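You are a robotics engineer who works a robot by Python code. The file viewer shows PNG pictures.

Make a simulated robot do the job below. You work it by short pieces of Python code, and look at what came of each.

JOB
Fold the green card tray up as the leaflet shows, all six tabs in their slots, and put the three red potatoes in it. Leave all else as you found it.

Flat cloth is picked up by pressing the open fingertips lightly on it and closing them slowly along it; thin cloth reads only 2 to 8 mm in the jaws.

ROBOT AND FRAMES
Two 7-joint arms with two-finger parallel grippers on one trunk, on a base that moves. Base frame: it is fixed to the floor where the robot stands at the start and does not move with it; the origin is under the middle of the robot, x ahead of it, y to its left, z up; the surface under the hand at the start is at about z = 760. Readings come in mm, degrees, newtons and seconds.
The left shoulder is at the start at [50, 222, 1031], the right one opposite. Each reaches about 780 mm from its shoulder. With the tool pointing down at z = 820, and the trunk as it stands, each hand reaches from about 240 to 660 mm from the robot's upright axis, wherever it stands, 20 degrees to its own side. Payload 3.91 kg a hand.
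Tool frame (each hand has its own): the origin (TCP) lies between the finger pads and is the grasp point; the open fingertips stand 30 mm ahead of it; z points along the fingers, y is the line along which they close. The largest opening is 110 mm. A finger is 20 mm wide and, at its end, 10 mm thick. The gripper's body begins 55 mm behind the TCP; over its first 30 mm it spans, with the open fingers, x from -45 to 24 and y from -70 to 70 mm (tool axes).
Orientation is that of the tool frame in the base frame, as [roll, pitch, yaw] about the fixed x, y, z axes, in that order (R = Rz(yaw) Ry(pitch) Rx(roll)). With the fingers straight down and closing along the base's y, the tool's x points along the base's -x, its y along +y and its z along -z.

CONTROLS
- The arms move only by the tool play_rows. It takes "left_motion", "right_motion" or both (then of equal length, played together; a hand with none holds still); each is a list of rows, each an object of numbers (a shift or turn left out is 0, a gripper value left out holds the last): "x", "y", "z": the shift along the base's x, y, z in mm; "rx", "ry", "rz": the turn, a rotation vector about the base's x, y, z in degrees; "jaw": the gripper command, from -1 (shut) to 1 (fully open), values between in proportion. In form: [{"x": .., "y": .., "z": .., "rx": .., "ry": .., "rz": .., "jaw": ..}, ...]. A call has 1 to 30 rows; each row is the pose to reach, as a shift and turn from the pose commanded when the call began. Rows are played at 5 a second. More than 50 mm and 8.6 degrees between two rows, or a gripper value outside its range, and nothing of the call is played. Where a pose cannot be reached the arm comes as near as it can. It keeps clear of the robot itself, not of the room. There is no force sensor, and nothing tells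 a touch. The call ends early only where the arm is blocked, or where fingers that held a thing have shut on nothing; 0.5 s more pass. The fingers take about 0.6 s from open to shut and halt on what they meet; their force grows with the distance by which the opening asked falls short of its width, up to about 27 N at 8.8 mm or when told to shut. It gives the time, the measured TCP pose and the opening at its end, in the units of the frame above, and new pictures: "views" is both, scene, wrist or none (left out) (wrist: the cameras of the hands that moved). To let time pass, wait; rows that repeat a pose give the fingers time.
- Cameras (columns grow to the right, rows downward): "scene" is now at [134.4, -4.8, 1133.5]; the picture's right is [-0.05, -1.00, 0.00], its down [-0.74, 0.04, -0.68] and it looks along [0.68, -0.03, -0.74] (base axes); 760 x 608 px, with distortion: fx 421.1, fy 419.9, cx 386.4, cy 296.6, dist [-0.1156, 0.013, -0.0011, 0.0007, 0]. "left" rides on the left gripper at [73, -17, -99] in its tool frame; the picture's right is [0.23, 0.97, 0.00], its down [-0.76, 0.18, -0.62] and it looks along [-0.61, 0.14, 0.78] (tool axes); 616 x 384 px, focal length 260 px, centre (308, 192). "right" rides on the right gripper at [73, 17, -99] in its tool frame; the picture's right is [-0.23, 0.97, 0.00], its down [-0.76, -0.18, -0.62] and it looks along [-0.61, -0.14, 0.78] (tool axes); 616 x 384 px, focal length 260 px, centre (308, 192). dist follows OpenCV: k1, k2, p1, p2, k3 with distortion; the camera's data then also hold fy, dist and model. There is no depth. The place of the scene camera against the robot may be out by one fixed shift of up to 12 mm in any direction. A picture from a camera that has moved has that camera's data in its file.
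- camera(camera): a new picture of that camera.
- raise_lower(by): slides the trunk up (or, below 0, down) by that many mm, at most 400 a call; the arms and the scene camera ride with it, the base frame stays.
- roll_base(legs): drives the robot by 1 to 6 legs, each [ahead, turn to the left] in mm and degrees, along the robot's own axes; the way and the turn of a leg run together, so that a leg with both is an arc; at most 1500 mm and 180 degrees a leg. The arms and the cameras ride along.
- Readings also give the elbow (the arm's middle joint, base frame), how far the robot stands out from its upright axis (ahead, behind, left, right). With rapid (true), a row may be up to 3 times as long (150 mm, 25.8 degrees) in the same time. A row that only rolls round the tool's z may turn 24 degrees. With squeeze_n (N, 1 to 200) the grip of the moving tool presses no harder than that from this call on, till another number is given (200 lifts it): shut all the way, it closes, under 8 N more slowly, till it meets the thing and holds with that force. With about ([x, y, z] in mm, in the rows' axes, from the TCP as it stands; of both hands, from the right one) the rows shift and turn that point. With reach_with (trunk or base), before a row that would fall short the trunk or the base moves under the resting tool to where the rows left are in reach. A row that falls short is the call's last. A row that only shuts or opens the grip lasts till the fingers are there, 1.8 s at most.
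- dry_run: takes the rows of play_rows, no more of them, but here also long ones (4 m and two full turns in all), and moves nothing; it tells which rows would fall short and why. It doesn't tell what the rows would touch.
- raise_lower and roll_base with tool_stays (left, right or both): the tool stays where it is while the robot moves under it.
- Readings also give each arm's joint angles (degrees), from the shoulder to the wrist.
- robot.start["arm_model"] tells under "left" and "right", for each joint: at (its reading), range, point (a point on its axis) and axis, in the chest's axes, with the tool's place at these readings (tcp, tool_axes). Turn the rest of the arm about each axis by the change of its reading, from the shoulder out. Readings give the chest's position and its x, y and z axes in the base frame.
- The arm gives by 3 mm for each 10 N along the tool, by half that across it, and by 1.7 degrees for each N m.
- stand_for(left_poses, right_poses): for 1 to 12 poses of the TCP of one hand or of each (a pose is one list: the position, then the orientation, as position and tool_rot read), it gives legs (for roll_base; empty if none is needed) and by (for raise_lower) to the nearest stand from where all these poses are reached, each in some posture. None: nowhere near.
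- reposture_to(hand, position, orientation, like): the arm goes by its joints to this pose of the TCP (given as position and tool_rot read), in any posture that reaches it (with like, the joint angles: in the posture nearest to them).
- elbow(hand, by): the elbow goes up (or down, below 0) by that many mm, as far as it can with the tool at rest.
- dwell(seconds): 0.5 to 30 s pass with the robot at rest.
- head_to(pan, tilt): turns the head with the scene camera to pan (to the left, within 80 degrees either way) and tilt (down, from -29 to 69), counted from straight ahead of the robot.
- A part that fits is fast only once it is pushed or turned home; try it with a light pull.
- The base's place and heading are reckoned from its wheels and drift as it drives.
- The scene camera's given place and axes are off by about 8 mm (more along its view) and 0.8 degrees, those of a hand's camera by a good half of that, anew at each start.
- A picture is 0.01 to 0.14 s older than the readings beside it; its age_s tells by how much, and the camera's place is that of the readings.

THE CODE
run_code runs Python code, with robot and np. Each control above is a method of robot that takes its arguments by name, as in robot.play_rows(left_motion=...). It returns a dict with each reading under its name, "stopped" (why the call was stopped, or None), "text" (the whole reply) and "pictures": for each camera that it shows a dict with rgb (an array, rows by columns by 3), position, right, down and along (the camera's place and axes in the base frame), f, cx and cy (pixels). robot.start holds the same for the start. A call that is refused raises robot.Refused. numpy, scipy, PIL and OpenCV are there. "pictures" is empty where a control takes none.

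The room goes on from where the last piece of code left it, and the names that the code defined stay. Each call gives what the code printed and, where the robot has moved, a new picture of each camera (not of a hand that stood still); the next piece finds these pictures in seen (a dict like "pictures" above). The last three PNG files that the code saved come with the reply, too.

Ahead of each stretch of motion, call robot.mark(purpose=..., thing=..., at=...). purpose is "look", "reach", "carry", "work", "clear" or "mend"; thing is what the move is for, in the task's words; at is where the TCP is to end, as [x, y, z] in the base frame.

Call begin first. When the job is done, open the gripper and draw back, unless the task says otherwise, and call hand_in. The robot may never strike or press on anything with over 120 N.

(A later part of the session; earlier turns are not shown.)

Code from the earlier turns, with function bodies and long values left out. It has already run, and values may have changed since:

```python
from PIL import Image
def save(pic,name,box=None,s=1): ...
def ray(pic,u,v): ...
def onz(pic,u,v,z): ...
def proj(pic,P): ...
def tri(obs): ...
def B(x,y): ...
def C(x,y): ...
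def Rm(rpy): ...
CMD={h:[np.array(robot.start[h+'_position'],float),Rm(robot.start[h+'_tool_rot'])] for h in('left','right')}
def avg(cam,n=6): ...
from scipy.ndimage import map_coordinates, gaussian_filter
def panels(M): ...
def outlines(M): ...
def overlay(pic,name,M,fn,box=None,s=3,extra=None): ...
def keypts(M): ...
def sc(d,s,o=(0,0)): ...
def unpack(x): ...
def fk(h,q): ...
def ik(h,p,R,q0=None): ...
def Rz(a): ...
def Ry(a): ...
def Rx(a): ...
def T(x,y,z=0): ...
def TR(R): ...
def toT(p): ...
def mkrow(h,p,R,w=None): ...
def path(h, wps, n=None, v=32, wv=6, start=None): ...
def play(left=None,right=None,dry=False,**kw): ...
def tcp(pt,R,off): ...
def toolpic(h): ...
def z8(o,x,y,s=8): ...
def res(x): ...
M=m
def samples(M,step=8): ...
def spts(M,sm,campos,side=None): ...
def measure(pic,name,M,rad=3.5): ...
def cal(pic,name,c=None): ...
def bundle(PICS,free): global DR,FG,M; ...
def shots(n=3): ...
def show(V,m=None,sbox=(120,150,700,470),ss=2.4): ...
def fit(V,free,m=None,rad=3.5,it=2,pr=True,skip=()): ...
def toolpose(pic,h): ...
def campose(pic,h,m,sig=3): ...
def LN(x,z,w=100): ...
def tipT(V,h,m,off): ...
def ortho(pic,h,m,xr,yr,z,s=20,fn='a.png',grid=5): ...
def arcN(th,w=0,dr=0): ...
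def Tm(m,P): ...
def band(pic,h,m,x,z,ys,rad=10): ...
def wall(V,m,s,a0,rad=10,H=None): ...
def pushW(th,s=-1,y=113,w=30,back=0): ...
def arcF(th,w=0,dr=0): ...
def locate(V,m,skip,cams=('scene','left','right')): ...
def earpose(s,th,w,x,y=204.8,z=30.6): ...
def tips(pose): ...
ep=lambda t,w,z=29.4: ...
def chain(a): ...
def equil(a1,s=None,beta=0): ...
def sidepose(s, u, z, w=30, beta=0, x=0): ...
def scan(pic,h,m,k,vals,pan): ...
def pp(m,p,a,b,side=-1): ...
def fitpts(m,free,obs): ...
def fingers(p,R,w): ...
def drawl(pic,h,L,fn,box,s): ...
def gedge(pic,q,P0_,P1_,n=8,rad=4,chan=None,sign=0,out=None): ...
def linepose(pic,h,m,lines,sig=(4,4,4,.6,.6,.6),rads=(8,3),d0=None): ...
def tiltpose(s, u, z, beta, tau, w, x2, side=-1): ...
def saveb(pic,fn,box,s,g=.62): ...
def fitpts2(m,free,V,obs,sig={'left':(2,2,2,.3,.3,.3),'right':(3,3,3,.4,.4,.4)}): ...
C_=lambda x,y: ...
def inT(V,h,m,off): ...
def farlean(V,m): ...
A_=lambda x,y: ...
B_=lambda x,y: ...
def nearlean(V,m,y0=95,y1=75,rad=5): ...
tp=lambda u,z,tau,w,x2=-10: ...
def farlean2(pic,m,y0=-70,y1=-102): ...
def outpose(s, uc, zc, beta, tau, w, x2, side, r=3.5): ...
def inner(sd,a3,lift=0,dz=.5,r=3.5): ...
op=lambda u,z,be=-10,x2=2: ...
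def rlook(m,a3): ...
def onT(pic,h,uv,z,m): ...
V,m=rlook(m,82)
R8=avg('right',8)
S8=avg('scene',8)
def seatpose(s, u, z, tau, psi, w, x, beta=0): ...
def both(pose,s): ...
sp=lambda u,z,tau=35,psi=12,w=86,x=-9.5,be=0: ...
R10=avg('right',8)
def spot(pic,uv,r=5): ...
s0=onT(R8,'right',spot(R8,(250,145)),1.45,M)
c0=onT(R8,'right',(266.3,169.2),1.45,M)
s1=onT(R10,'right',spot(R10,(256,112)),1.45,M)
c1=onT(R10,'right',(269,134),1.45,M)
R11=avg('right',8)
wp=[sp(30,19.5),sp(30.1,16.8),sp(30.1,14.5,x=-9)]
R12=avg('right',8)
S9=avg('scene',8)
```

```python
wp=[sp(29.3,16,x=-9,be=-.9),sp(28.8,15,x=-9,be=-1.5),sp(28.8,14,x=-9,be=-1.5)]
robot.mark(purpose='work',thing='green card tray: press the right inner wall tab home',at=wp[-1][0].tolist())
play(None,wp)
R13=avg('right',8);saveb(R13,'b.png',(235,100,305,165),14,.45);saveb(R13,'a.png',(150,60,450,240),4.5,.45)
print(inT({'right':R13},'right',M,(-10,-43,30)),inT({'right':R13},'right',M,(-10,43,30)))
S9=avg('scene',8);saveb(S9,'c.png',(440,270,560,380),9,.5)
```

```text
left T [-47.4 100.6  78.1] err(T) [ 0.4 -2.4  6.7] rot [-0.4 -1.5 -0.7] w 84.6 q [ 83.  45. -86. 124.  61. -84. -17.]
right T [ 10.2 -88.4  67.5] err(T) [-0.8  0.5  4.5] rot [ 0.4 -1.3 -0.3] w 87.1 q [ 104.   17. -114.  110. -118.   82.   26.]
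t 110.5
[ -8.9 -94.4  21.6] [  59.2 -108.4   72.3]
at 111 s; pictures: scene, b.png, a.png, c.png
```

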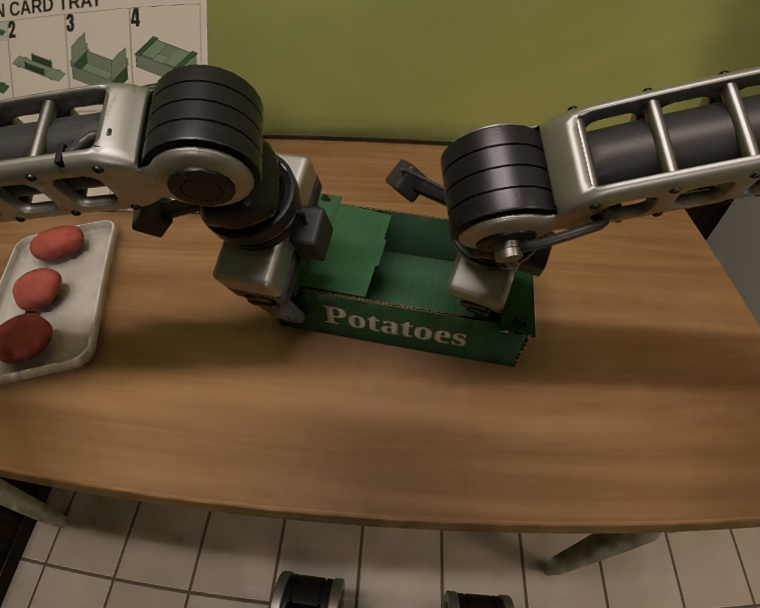

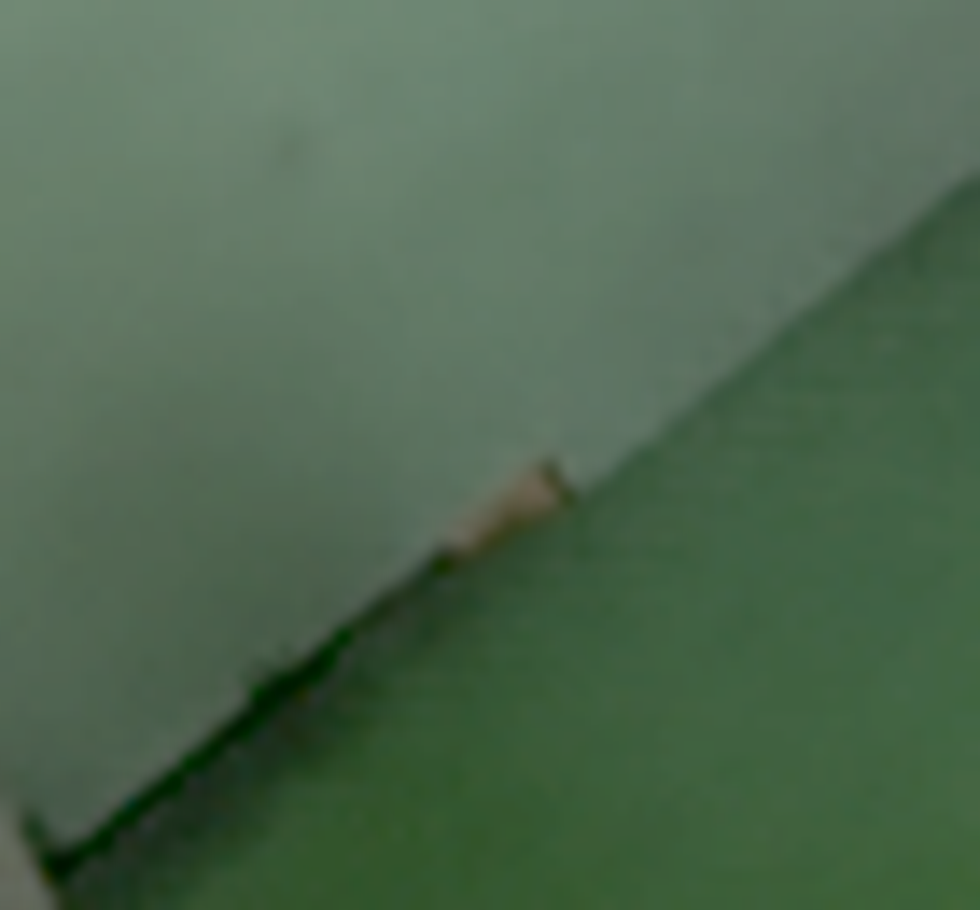

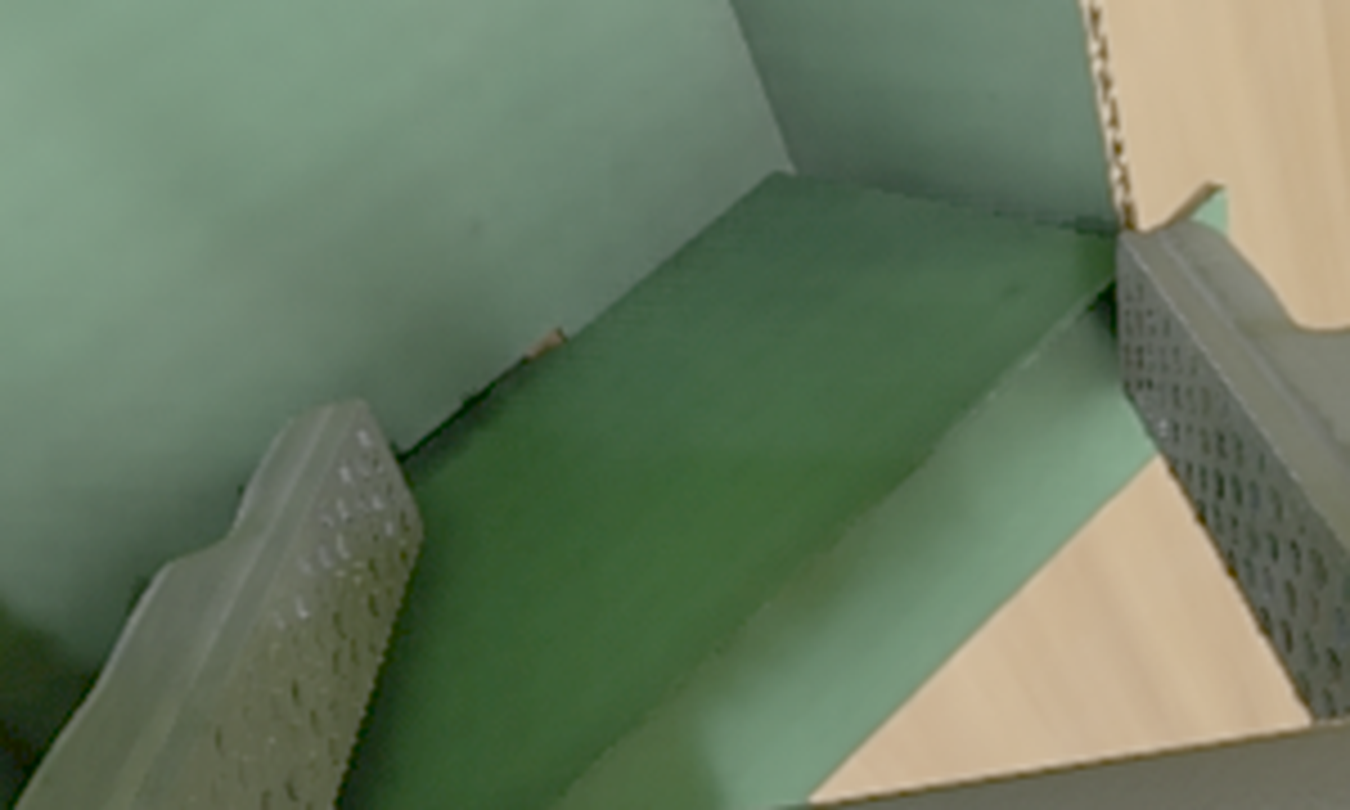

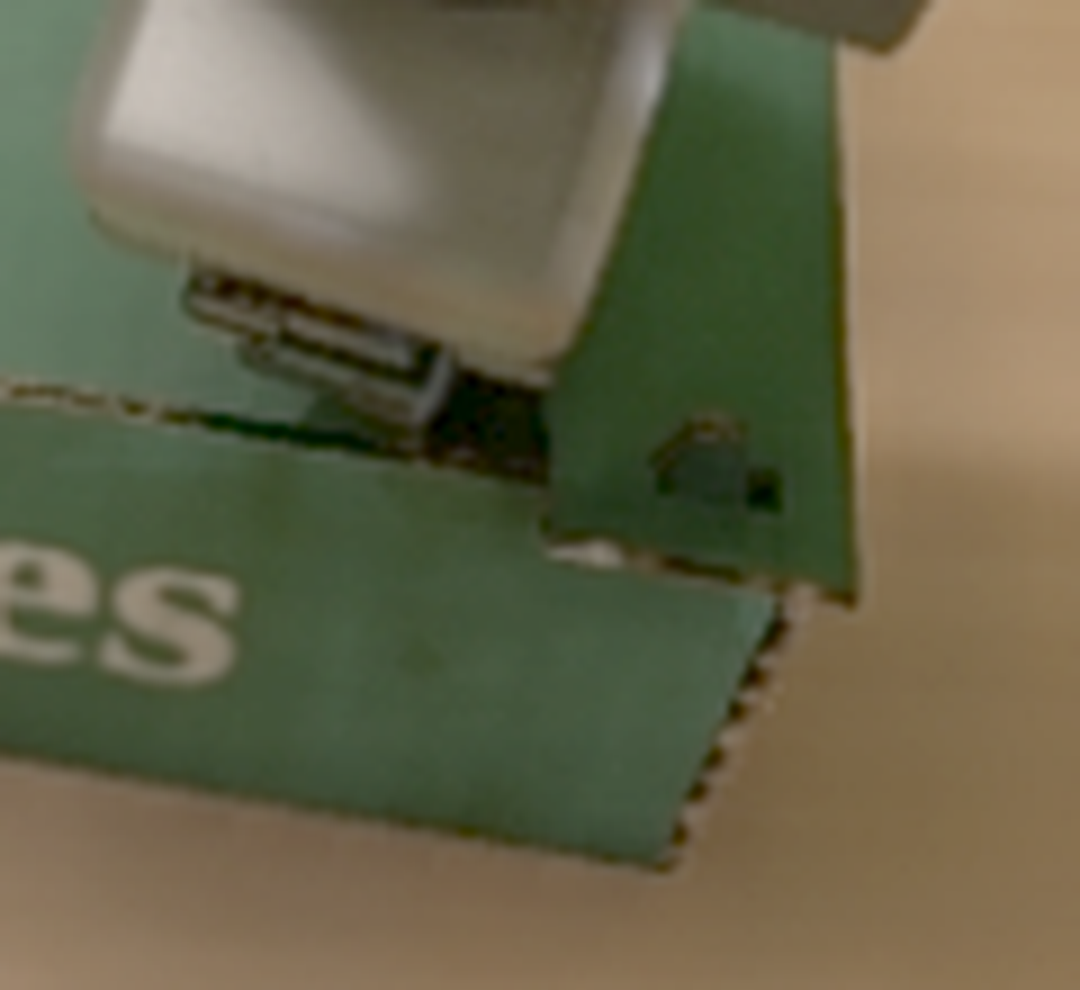

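```python
S9=avg('scene',12)
def earslope(S):
    im=gaussian_filter(S['rgb'].astype(float),(.4,.4,0));g=im[...,1]-im[...,0];g=g/(im[...,1]+im[...,0]+5);pts=[]
    for x in range(503,534):
        y0=329.5+(x-501)*.2;ys=np.arange(y0-3,y0+3,.05);pr=map_coordinates(g,[ys,ys*0+x],order=1);d=np.gradient(gaussian_filter(pr,8,mode='nearest'));pts.append((x,ys[np.argmin(d)]))
    pts=np.array(pts);c=np.polyfit(pts[:,0]-501,pts[:,1],1);return c.round(3).tolist(),np.std(pts[:,1]-np.polyval(c,pts[:,0]-501)).round(2)
print('lifted',earslope(S8),'now',earslope(S9))
mm=fit({'scene':S9},['cx','cy','yaw'],dict(m,aR1=88.7,aR2=91,aR3=89),rad=4,it=3,skip=('R3','F'))
q=cal(S9,'scene')
for a2 in(91.3,89.3,87.3):
    k=dict(mm,aR2=a2);A,B=proj(q,pp(k,'R2',-80.8,30))[0],proj(q,pp(k,'R2',-80.8,0))[0];print(a2,A,B,((B[1]-A[1])/(B[0]-A[0])).round(3))
a=(255*(S8['rgb'][305:350,490:545]/255.)**.45).astype(np.uint8);b=(255*(S9['rgb'][305:350,490:545]/255.)**.4).astype(np.uint8)
Image.fromarray(np.hstack([a,b])).resize((110*13,45*13),Image.LANCZOS).save('a.png')
saveb(R13,'b.png',(360,80,440,140),14,.45)
```

```text
lifted ([0.228, 329.989], np.float64(0.47)) now ([0.213, 327.949], np.float64(0.47))
{'scene': 45} 1.0 {'cx': (611.65, 0.69), 'cy': (-68.61, 0.78), 'yaw': (-15.44, 0.15)}
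91.3 [500.5 329.4] [534.2 335. ] 0.164
89.3 [500.8 328.7] [534.2 335. ] 0.187
87.3 [501.2 328. ] [534.3 335. ] 0.21
at 111 s; pictures: a.png, b.png
```

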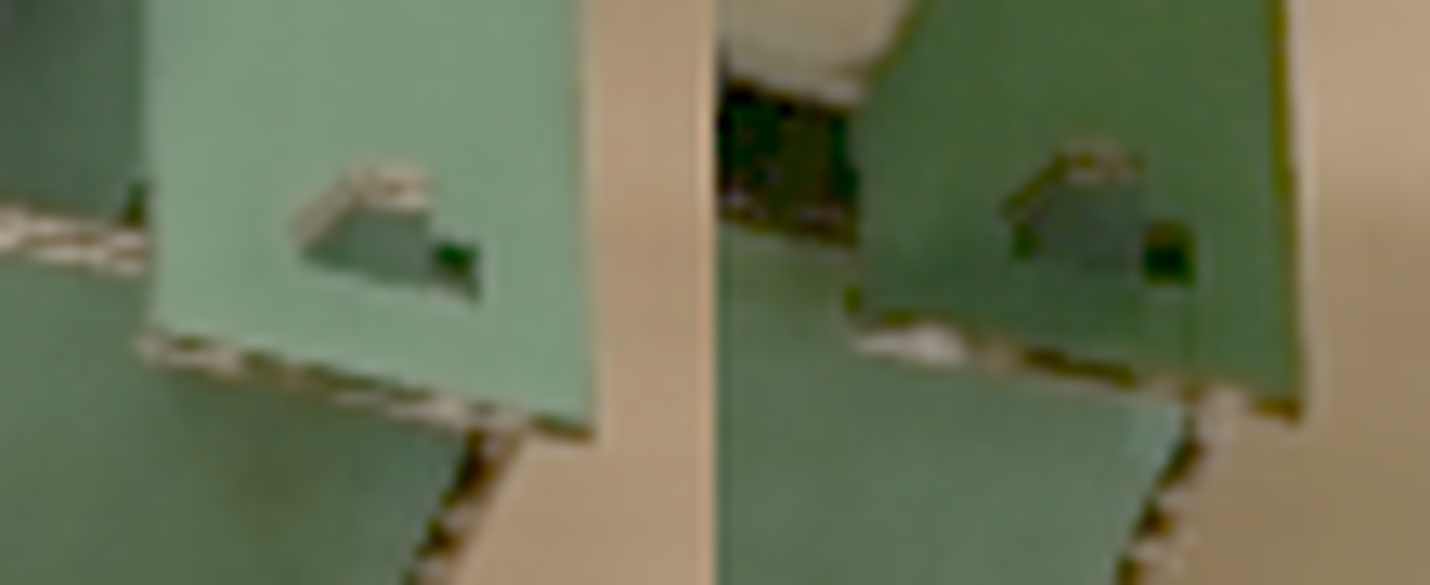

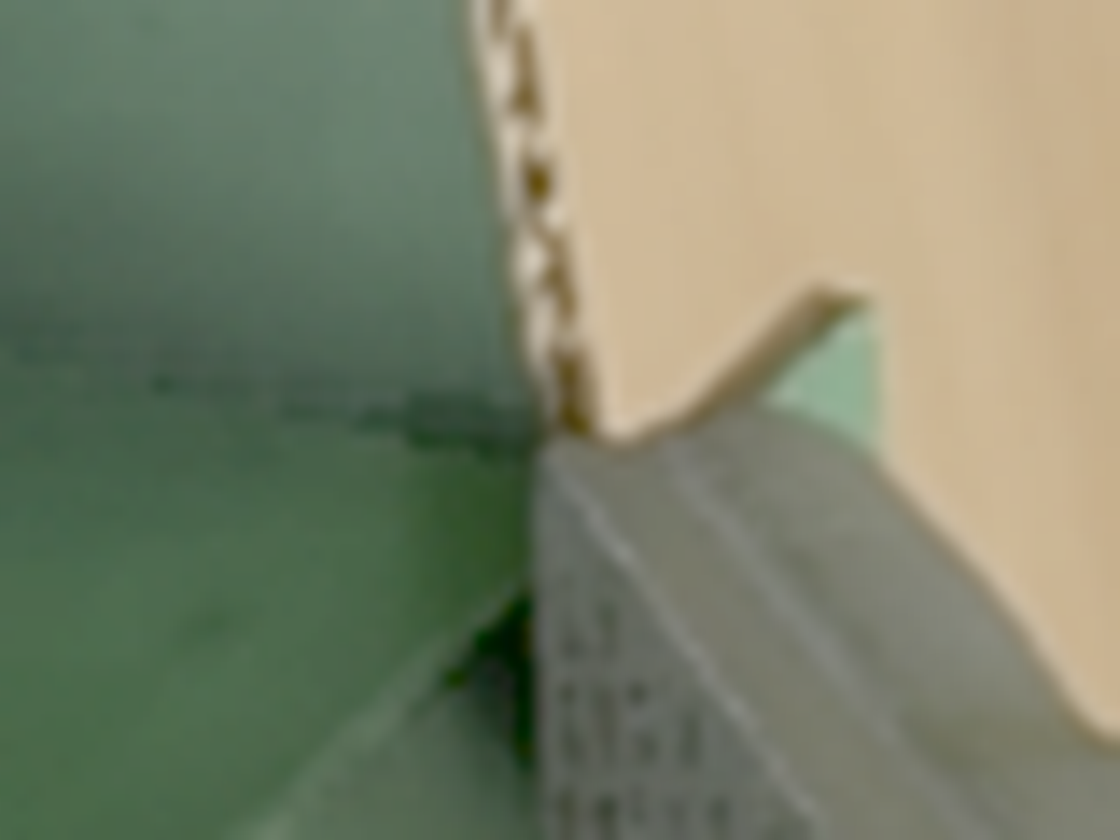

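```python
def onx(q,uv,m,x):
    a=onz(q,*uv,m['cz']+63.9);o=q['position'];f=lambda P:(P-[m['cx'],m['cy'],m['cz']])@Rz(m['yaw']);a,o=f(a),f(o);return o+(a-o)*(x-o[0])/(a[0]-o[0])
for nm,P in(('R10',R10),('R11',R11),('R12',R12),('R13',R13)):
    q=cal(P,'right')
    e=[onx(q,o[1],mm,68.55)[1:] for o in gedge(P,q,Tm(mm,(68.55,-55,63.9))[0],Tm(mm,(68.55,-88,63.9))[0],4,5,(1,-.5,0),0,Rz(mm['yaw'])@[1,0,0])]
    g=[onx(q,o[1],mm,80.84)[1:] for o in gedge(P,q,Tm(mm,(80.84,-97.5,67.5))[0],Tm(mm,(80.84,-100.5,67.5))[0],2,6,(1,-1,0),0,Rz(mm['yaw'])@[1,0,0])]
    print(nm,np.round(e,2).tolist(),np.round(g,2).tolist())
ims=[(255*(P['rgb'][80:140,370:440]/255.)**.5).astype(np.uint8) for P in(R11,R13)]
Image.fromarray(np.hstack(ims)).resize((140*10,600),Image.LANCZOS).save('a.png')
```

```text
R10 [[-58.88, 65.43], [-67.06, 65.37], [-75.24, 65.31], [-83.41, 65.3]] [[-97.04, 71.08], [-98.52, 71.04]]
R11 [[-59.06, 64.38], [-67.3, 64.28], [-75.54, 64.24], [-83.78, 64.18]] [[-97.28, 70.62], [-98.8, 70.45]]
R12 [[-58.81, 66.29], [-66.92, 66.29], [-75.03, 66.27], [-83.17, 66.18]] [[-97.16, 71.01], [-98.65, 70.91]]
R13 [[-58.74, 66.5], [-66.81, 66.63], [-74.87, 66.75], [-82.93, 66.82]] [[-99.45, 63.68], [-98.54, 71.16]]
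at 111 s; pictures: a.png
```

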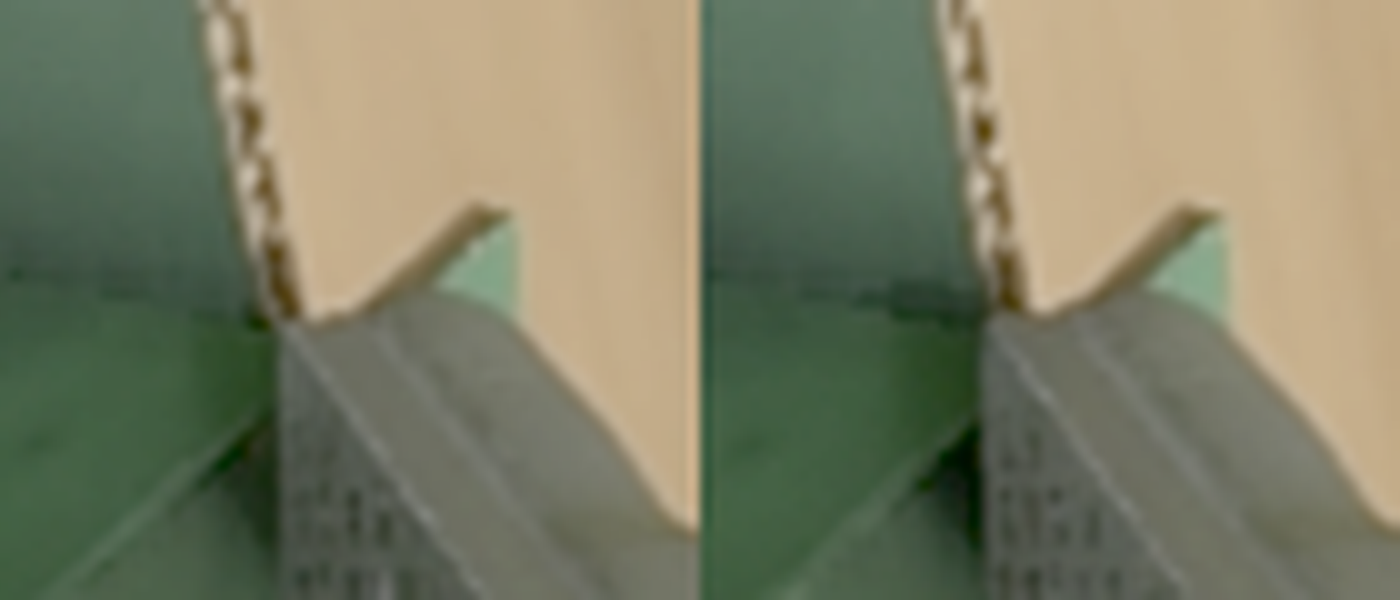

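```python
def earh(P,mm):
    q=cal(P,'right')
    e=[onx(q,o[1],mm,68.55)[2] for o in gedge(P,q,Tm(mm,(68.55,-55,65.9))[0],Tm(mm,(68.55,-88,65.9))[0],4,5,(1,-.5,0),0,Rz(mm['yaw'])@[1,0,0])]
    g=[onx(q,o[1],mm,80.84)[2] for o in gedge(P,q,Tm(mm,(80.84,-96.5,e[-1]+4))[0],Tm(mm,(80.84,-99.5,e[-1]+4))[0],2,4,(1,-1,0),0,Rz(mm['yaw'])@[1,0,0])]
    print(np.round(e,2).tolist(),np.round(g,2).tolist(),'ear over wall',round(np.mean(g)-e[-1],2))
wp=[sp(28.7,12.2,34.8,x=-8.7,be=-1.5),sp(28.6,10.5,34.5,x=-8.4,be=-1.5)]
robot.mark(purpose='work',thing='green card tray: press the right inner wall tab home',at=wp[-1][0].tolist())
play(None,wp)
R14=avg('right',8);saveb(R14,'b.png',(235,100,305,165),14,.45);earh(R13,mm);earh(R14,mm)
S9=avg('scene',8);saveb(S9,'c.png',(440,270,560,380),9,.5);print(earslope(S9))
```

```text
left T [-47.4 100.7  78.1] err(T) [ 0.4 -2.3  6.7] rot [-0.4 -1.5 -0.7] w 84.7 q [ 83.  45. -86. 124.  61. -84. -17.]
right T [ 10.7 -89.5  68.6] err(T) [-1.3 -0.3  9.3] rot [ 0.1 -2.  -0.4] w 87.0 q [ 104.   17. -114.  110. -118.   82.   26.]
t 111.5
[67.46, 67.42, 67.37, 67.37] [72.4, 72.29] ear over wall 4.97
[65.21, 65.18, 65.14, 65.04] [68.68, 68.68] ear over wall 3.64
([0.174, 328.844], np.float64(0.33))
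at 111 s; pictures: scene, b.png, c.png
```

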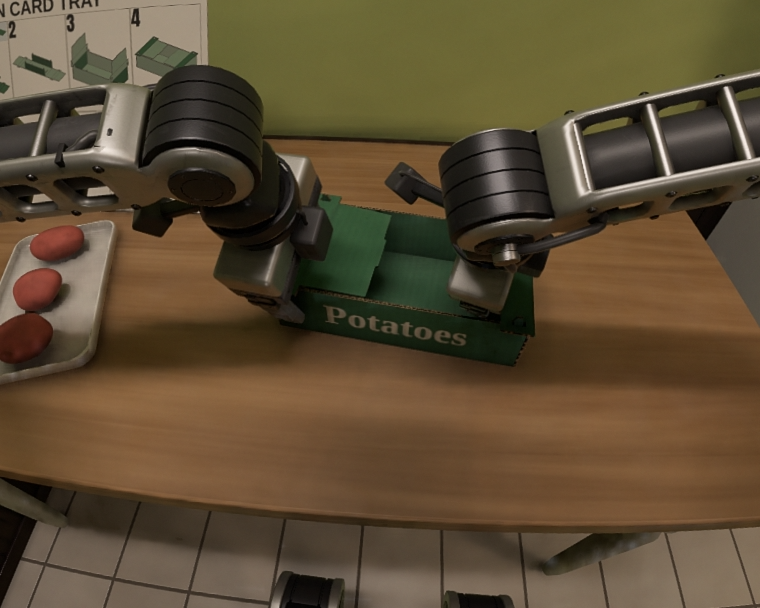

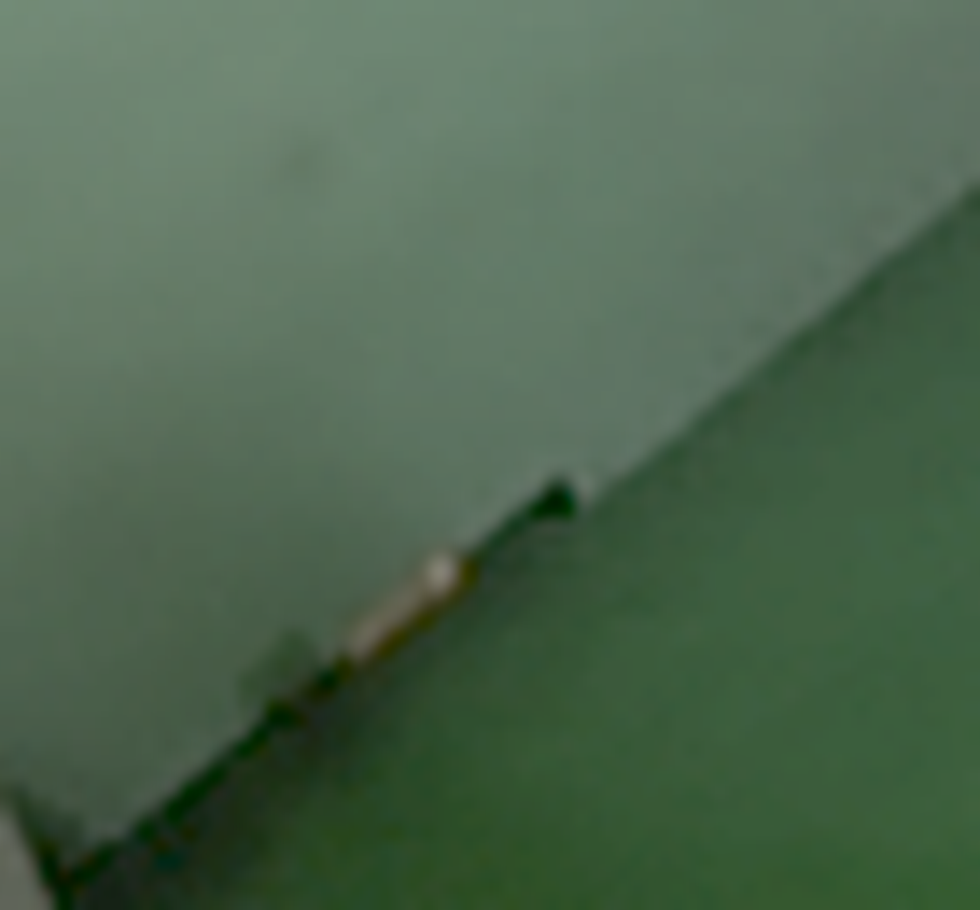

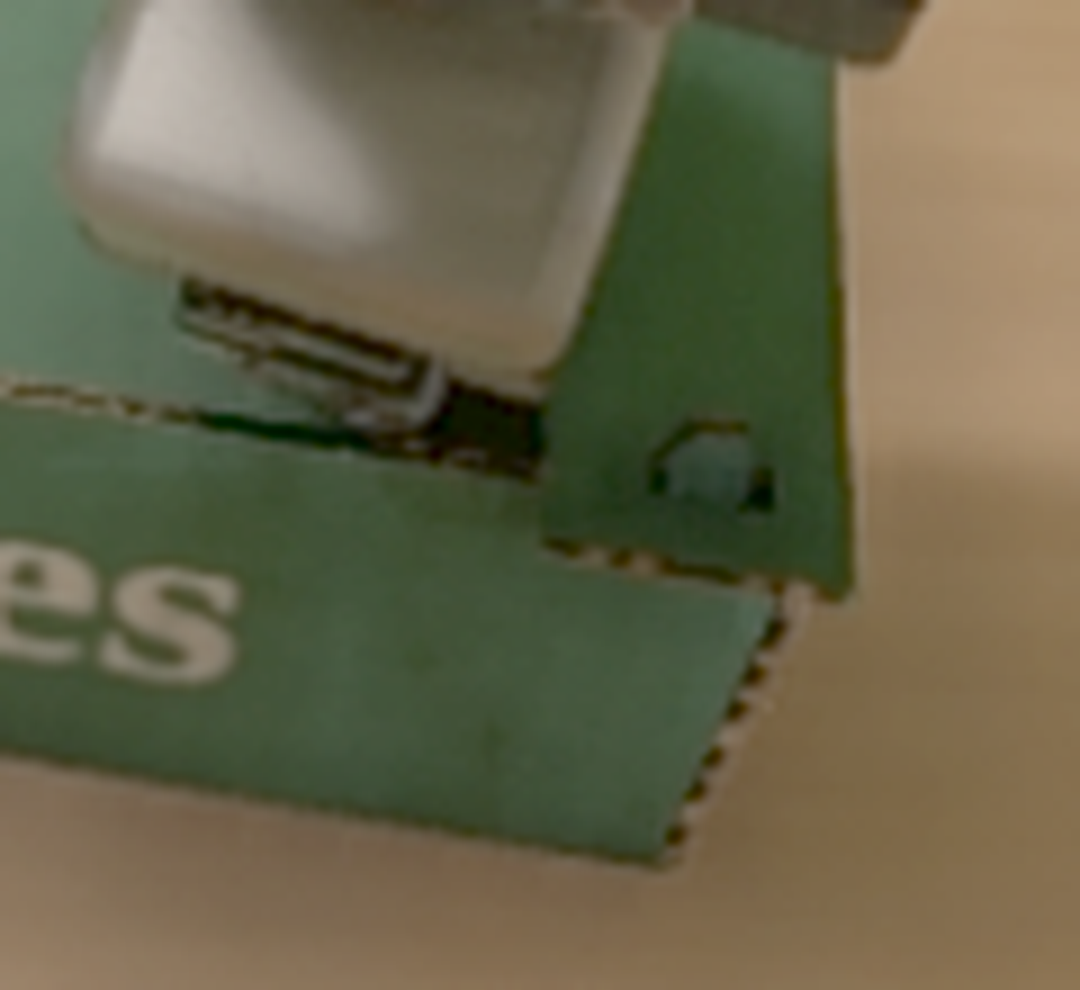

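```python
wp=[sp(32,17,35,12,86,-9,2),sp(36,33,30,12,84,-14,5),sp(38,60,13,8,76,-25,10),sp(34,76,1,3,70,-33,15),sp(15,74,0,0,70,-33,20)]
rows=path('right',wp,12)
for r_ in rows: print(*both(r_,-1),round(r_[2]))
play(None,rows,dry=True)
robot.mark(purpose='reach',thing='green card tray: middle of the right ledge, to steady the tray',at=wp[-1][0].tolist())
play(None,rows)
V=shots(4)
m=fit({'scene':V['scene']},['cx','cy','yaw'],dict(mm,aR1=89.3,aR2=90.7,aR3=89),rad=4,it=3,skip=('F',));print(earslope(V['scene']))
overlay(V['scene'],'scene',m,'a.png',(240,170,580,390),4);saveb(V['scene'],'b.png',(440,270,560,380),9,.5);saveb(V['right'],'c.png',(100,0,500,240),3.5,.5)
```

```text
[ -8.6 -93.8  15.1] [  59.9 -109.5   64.6] 86
[-11.  -91.   23.7] [  58.3 -108.7   70.6] 85
[-14.4 -88.8  34.1] [  56.1 -107.6   75.2] 84
[-17.4 -87.5  41.8] [  54.3 -106.3   76.7] 82
[-20.3 -87.   49. ] [  52.3 -104.3   77.1] 80
[-23.1 -86.9  55.6] [  49.9 -101.9   76.9] 78
[-25.9 -87.1  62. ] [ 46.9 -99.6  76.9] 75
[-28.7 -88.3  68.9] [ 43.  -97.6  77.2] 73
[-31.1 -89.8  74.1] [ 39.2 -96.   77.4] 71
[-33.1 -91.1  76. ] [ 36.8 -95.   77.2] 70
[-33.4 -99.3  75.4] [  36.6 -101.1   75.8] 70
[ -33. -110.   74.] [  37. -110.   74.] 70
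every row is in reach
left T [-47.2 101.1  78.1] err(T) [ 0.6 -1.9  6.7] rot [-0.3 -1.5 -0.5] w 84.2 q [ 83.  45. -86. 124.  61. -84. -17.]
right T [   2.6 -112.   107.5] err(T) [ 0.6 -1.2  1.9] rot [ 0.   0.  -0.1] w 71.0 q [ 97.  39. -96. 101. -77.  69. -24.]
t 114.4
{'scene': 49} 0.95 {'cx': (611.37, 0.67), 'cy': (-68.1, 0.78), 'yaw': (-15.54, 0.14)}
([0.162, 331.326], np.float64(0.43))
at 114 s; pictures: scene, right, a.png, b.png, c.png
```

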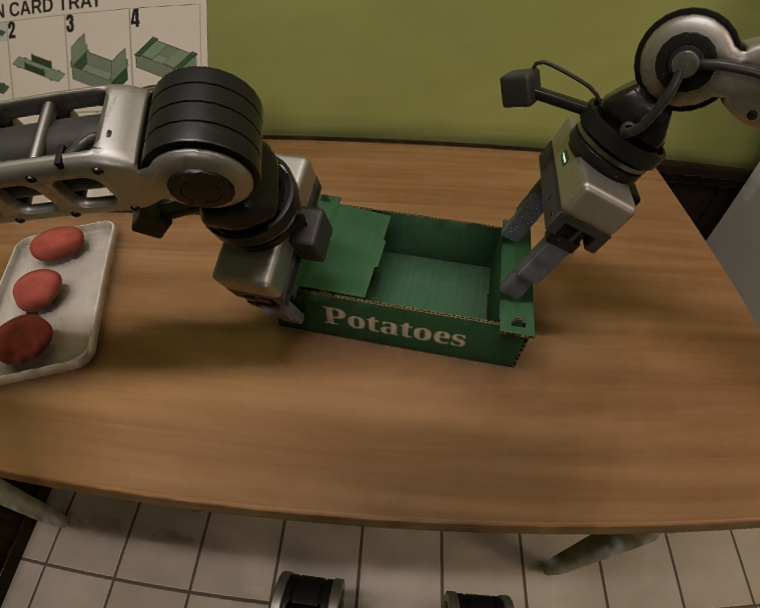

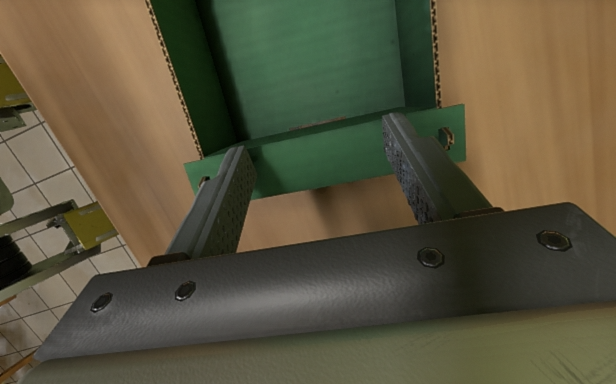

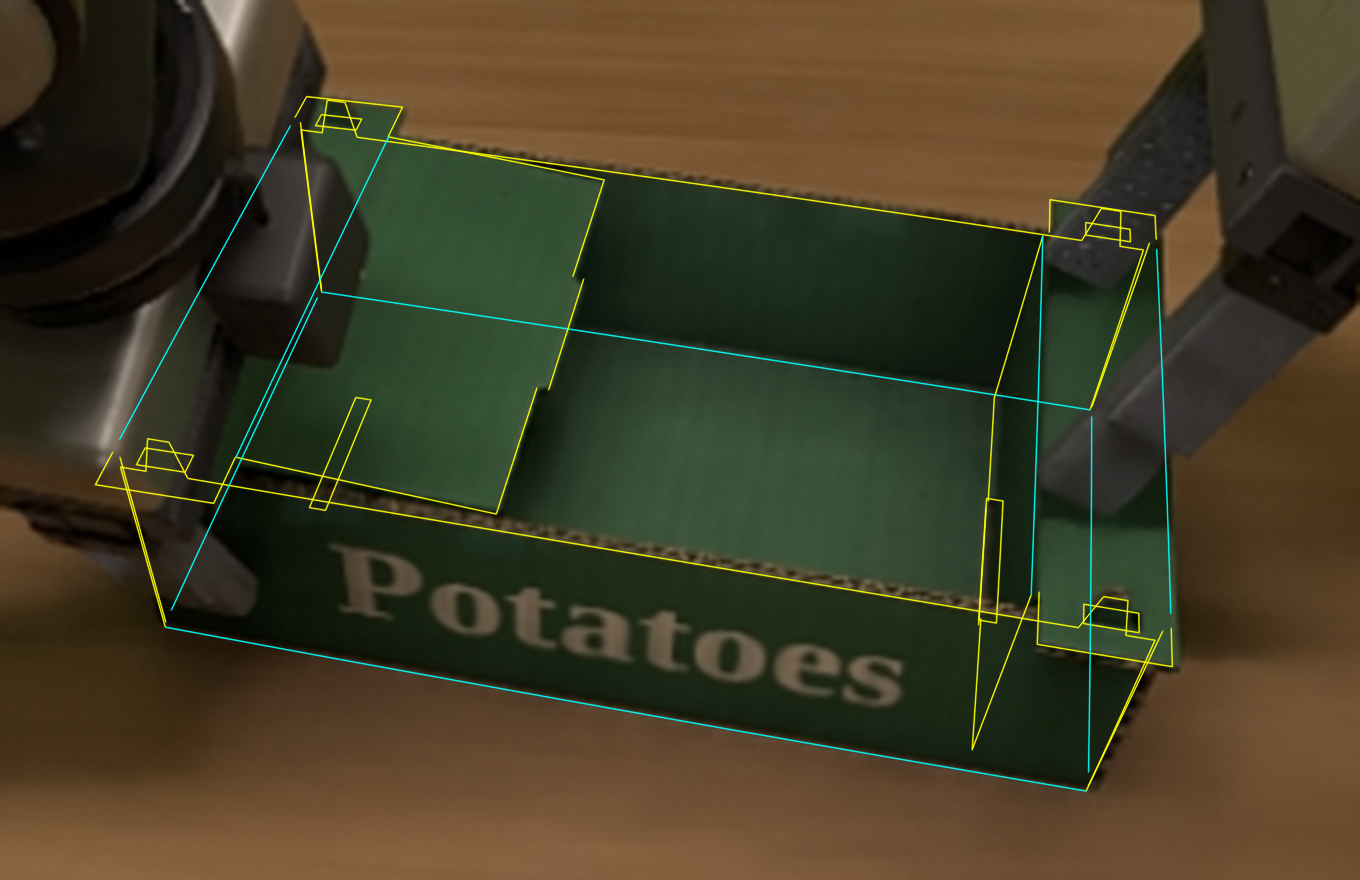

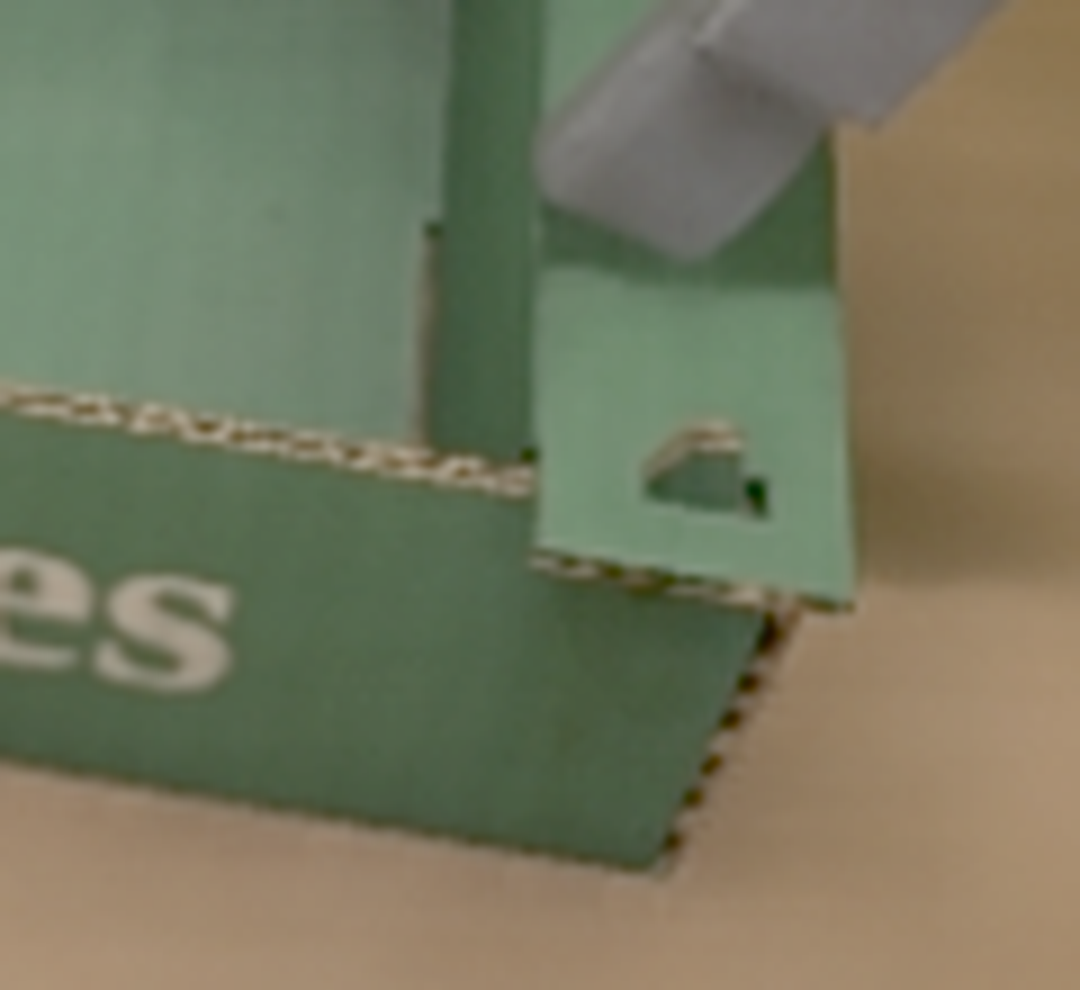

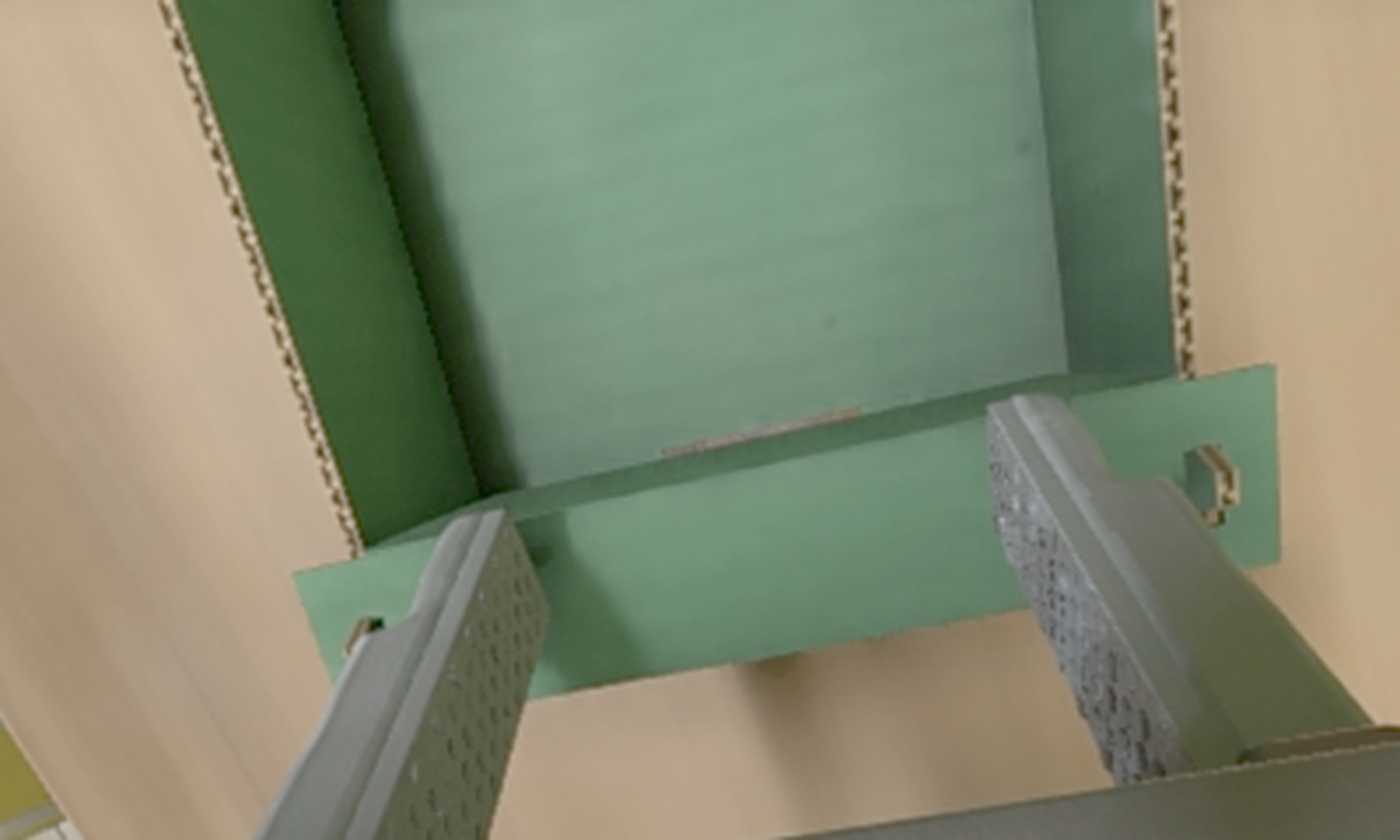

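```python
for k in('cx','cy','yaw'): M[k]=m[k]
wp=[sp(15,68,0,0,70,-34,20),sp(15.6,63,0,0,70,-34,20),sp(16,60,0,0,70,-34,20)]
robot.mark(purpose='work',thing='green card tray: steady it on the right ledge',at=wp[-1][0].tolist())
play(None,wp)
p,R,w=CMD['left'];print('left cmd corner',toT(p+R@[6.5,w/2,26.5]))
wl=[outpose(1,20,71,0,21,92,4,-1)]
for sd,a3,lift,be,tau,w in[(10,0,.3,-2,11,105),(27,10,0,-4,3,105),(39,28,0,-6,0,105),(49,48,0,-8,0,105),(56,63,0,-9,0,105),(59.5,72,0,-10,0,105)]:
    wl.append(outpose(1,*inner(sd,a3,lift),be,tau,w,2,-1));print(np.round(inner(sd,a3,lift),1))
wl+=[outpose(1,48,9.5,-10,0,105,2,-1),outpose(1,39.5,9.8,-10,0,105,2,-1)]
rows=path('left',wl,19)
for r_ in rows: print(*both(r_,1),round(r_[2]))
play(rows,dry=True)
```

```text
left T [-47.4 100.3  78.1] err(T) [ 0.5 -2.   6.7] rot [-0.3 -1.5 -0.5] w 84.4 q [ 83.  45. -87. 124.  61. -84. -17.]
right T [   1.1 -111.    99.9] err(T) [ 0.1 -1.1  8.3] rot [ 0.2 -0.1 -0.1] w 71.1 q [ 96.  39. -96. 101. -78.  68. -24.]
t 115.2
left cmd corner [  0.9 108.2  63.7]
[40.  71.4]
[57.4 66.3]
[66.8 52.2]
[66.5 33. ]
[59.8 18.5]
[53.1 11. ]
[-77.2 110.8  31.2] [  4.  110.4  64.6] 88
[-80.6 108.5  34.7] [  5.2 108.5  67.7] 92
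[-84.1 105.8  37.2] [  5.6 105.8  68.9] 95
[-88.4 102.5  39.6] [  5.4 102.4  69.5] 98
[-93.1  98.7  42.2] [ 4.6 98.4 69.7] 102
[-97.3  94.5  44.8] [ 3.6 94.  69.2] 104
[-100.1   90.1   47.5] [ 2.8 89.4 68.2] 105
[-101.3   85.5   50.5] [ 2.4 84.8 67. ] 105
[-102.    80.4   53.5] [ 2.3 79.8 65.6] 105
[-102.5   75.1   56.2] [ 2.2 74.6 64.1] 105
[-102.8   68.7   57.2] [ 2.1 68.4 61. ] 105
[-103.    62.2   50.1] [ 2.  62.2 50.3] 105
[-103.    62.2   39.3] [ 2.  62.2 39.1] 105
[-103.    62.8   27.7] [ 2.  62.8 27.7] 105
[-103.    67.6   18. ] [ 2.  67.6 18. ] 105
[-103.    73.9    9.8] [ 2.  73.9  9.8] 105
[-103.    78.7    7. ] [ 2.  78.7  7. ] 105
[-103.    83.6    6.7] [ 2.  83.6  6.7] 105
[-103.    89.6    7. ] [ 2.  89.6  7. ] 105
every row is in reach
at 115 s; pictures: scene, right
```

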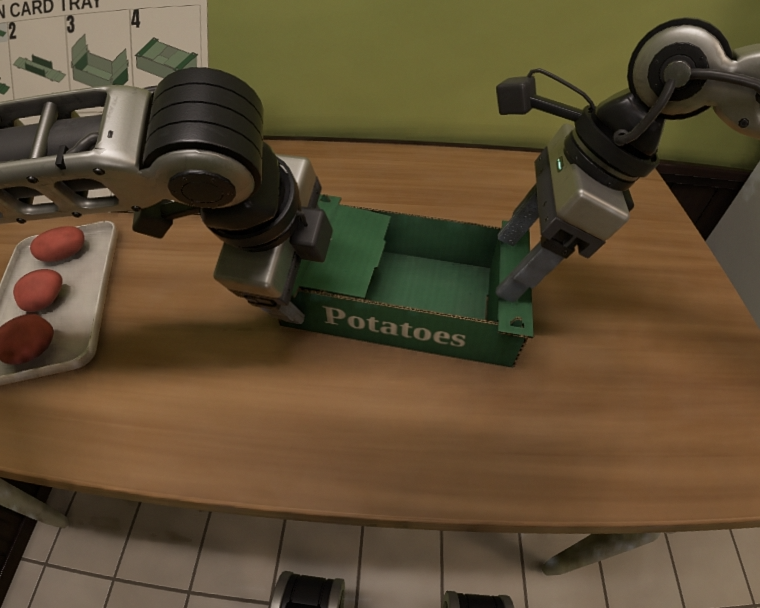

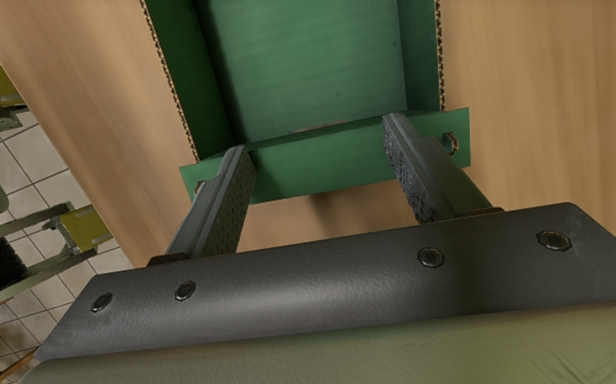

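```python
robot.mark(purpose='work',thing='green card tray: left inner wall down, tab toward the floor slot',at=wl[-1][0].tolist())
play(rows)
V=shots(4)
m=fit({'scene':V['scene']},['cx','cy','yaw'],dict(m,aL1=88.5,aL2=89,aL3=86),rad=6,it=3,skip=('F','L3'))
overlay(V['scene'],'scene',m,'a.png',(240,170,580,390),4);saveb(V['scene'],'b.png',(250,200,400,340),8,.5);overlay(V['left'],'left',m,'c.png',(0,0,616,290),2.2)
```

```text
left T [-51.9  71.2  35.6] err(T) [-1.4 -3.3  0.8] rot [-0.3 -0.4 -0.9] w 104.1 q [ 84.  28. -91. 102.  80. -96. -22.]
right T [   2.5 -108.7   99.6] err(T) [1.5 1.2 8. ] rot [ 0.6 -0.2 -0. ] w 71.0 q [ 96.  39. -96. 101. -78.  68. -25.]
t 119.5
{'scene': 36} 1.1 {'cx': (613.18, 0.69), 'cy': (-66.98, 0.76), 'yaw': (-15.97, 0.18)}
at 119 s; pictures: scene, left, a.png, b.png, c.png
```

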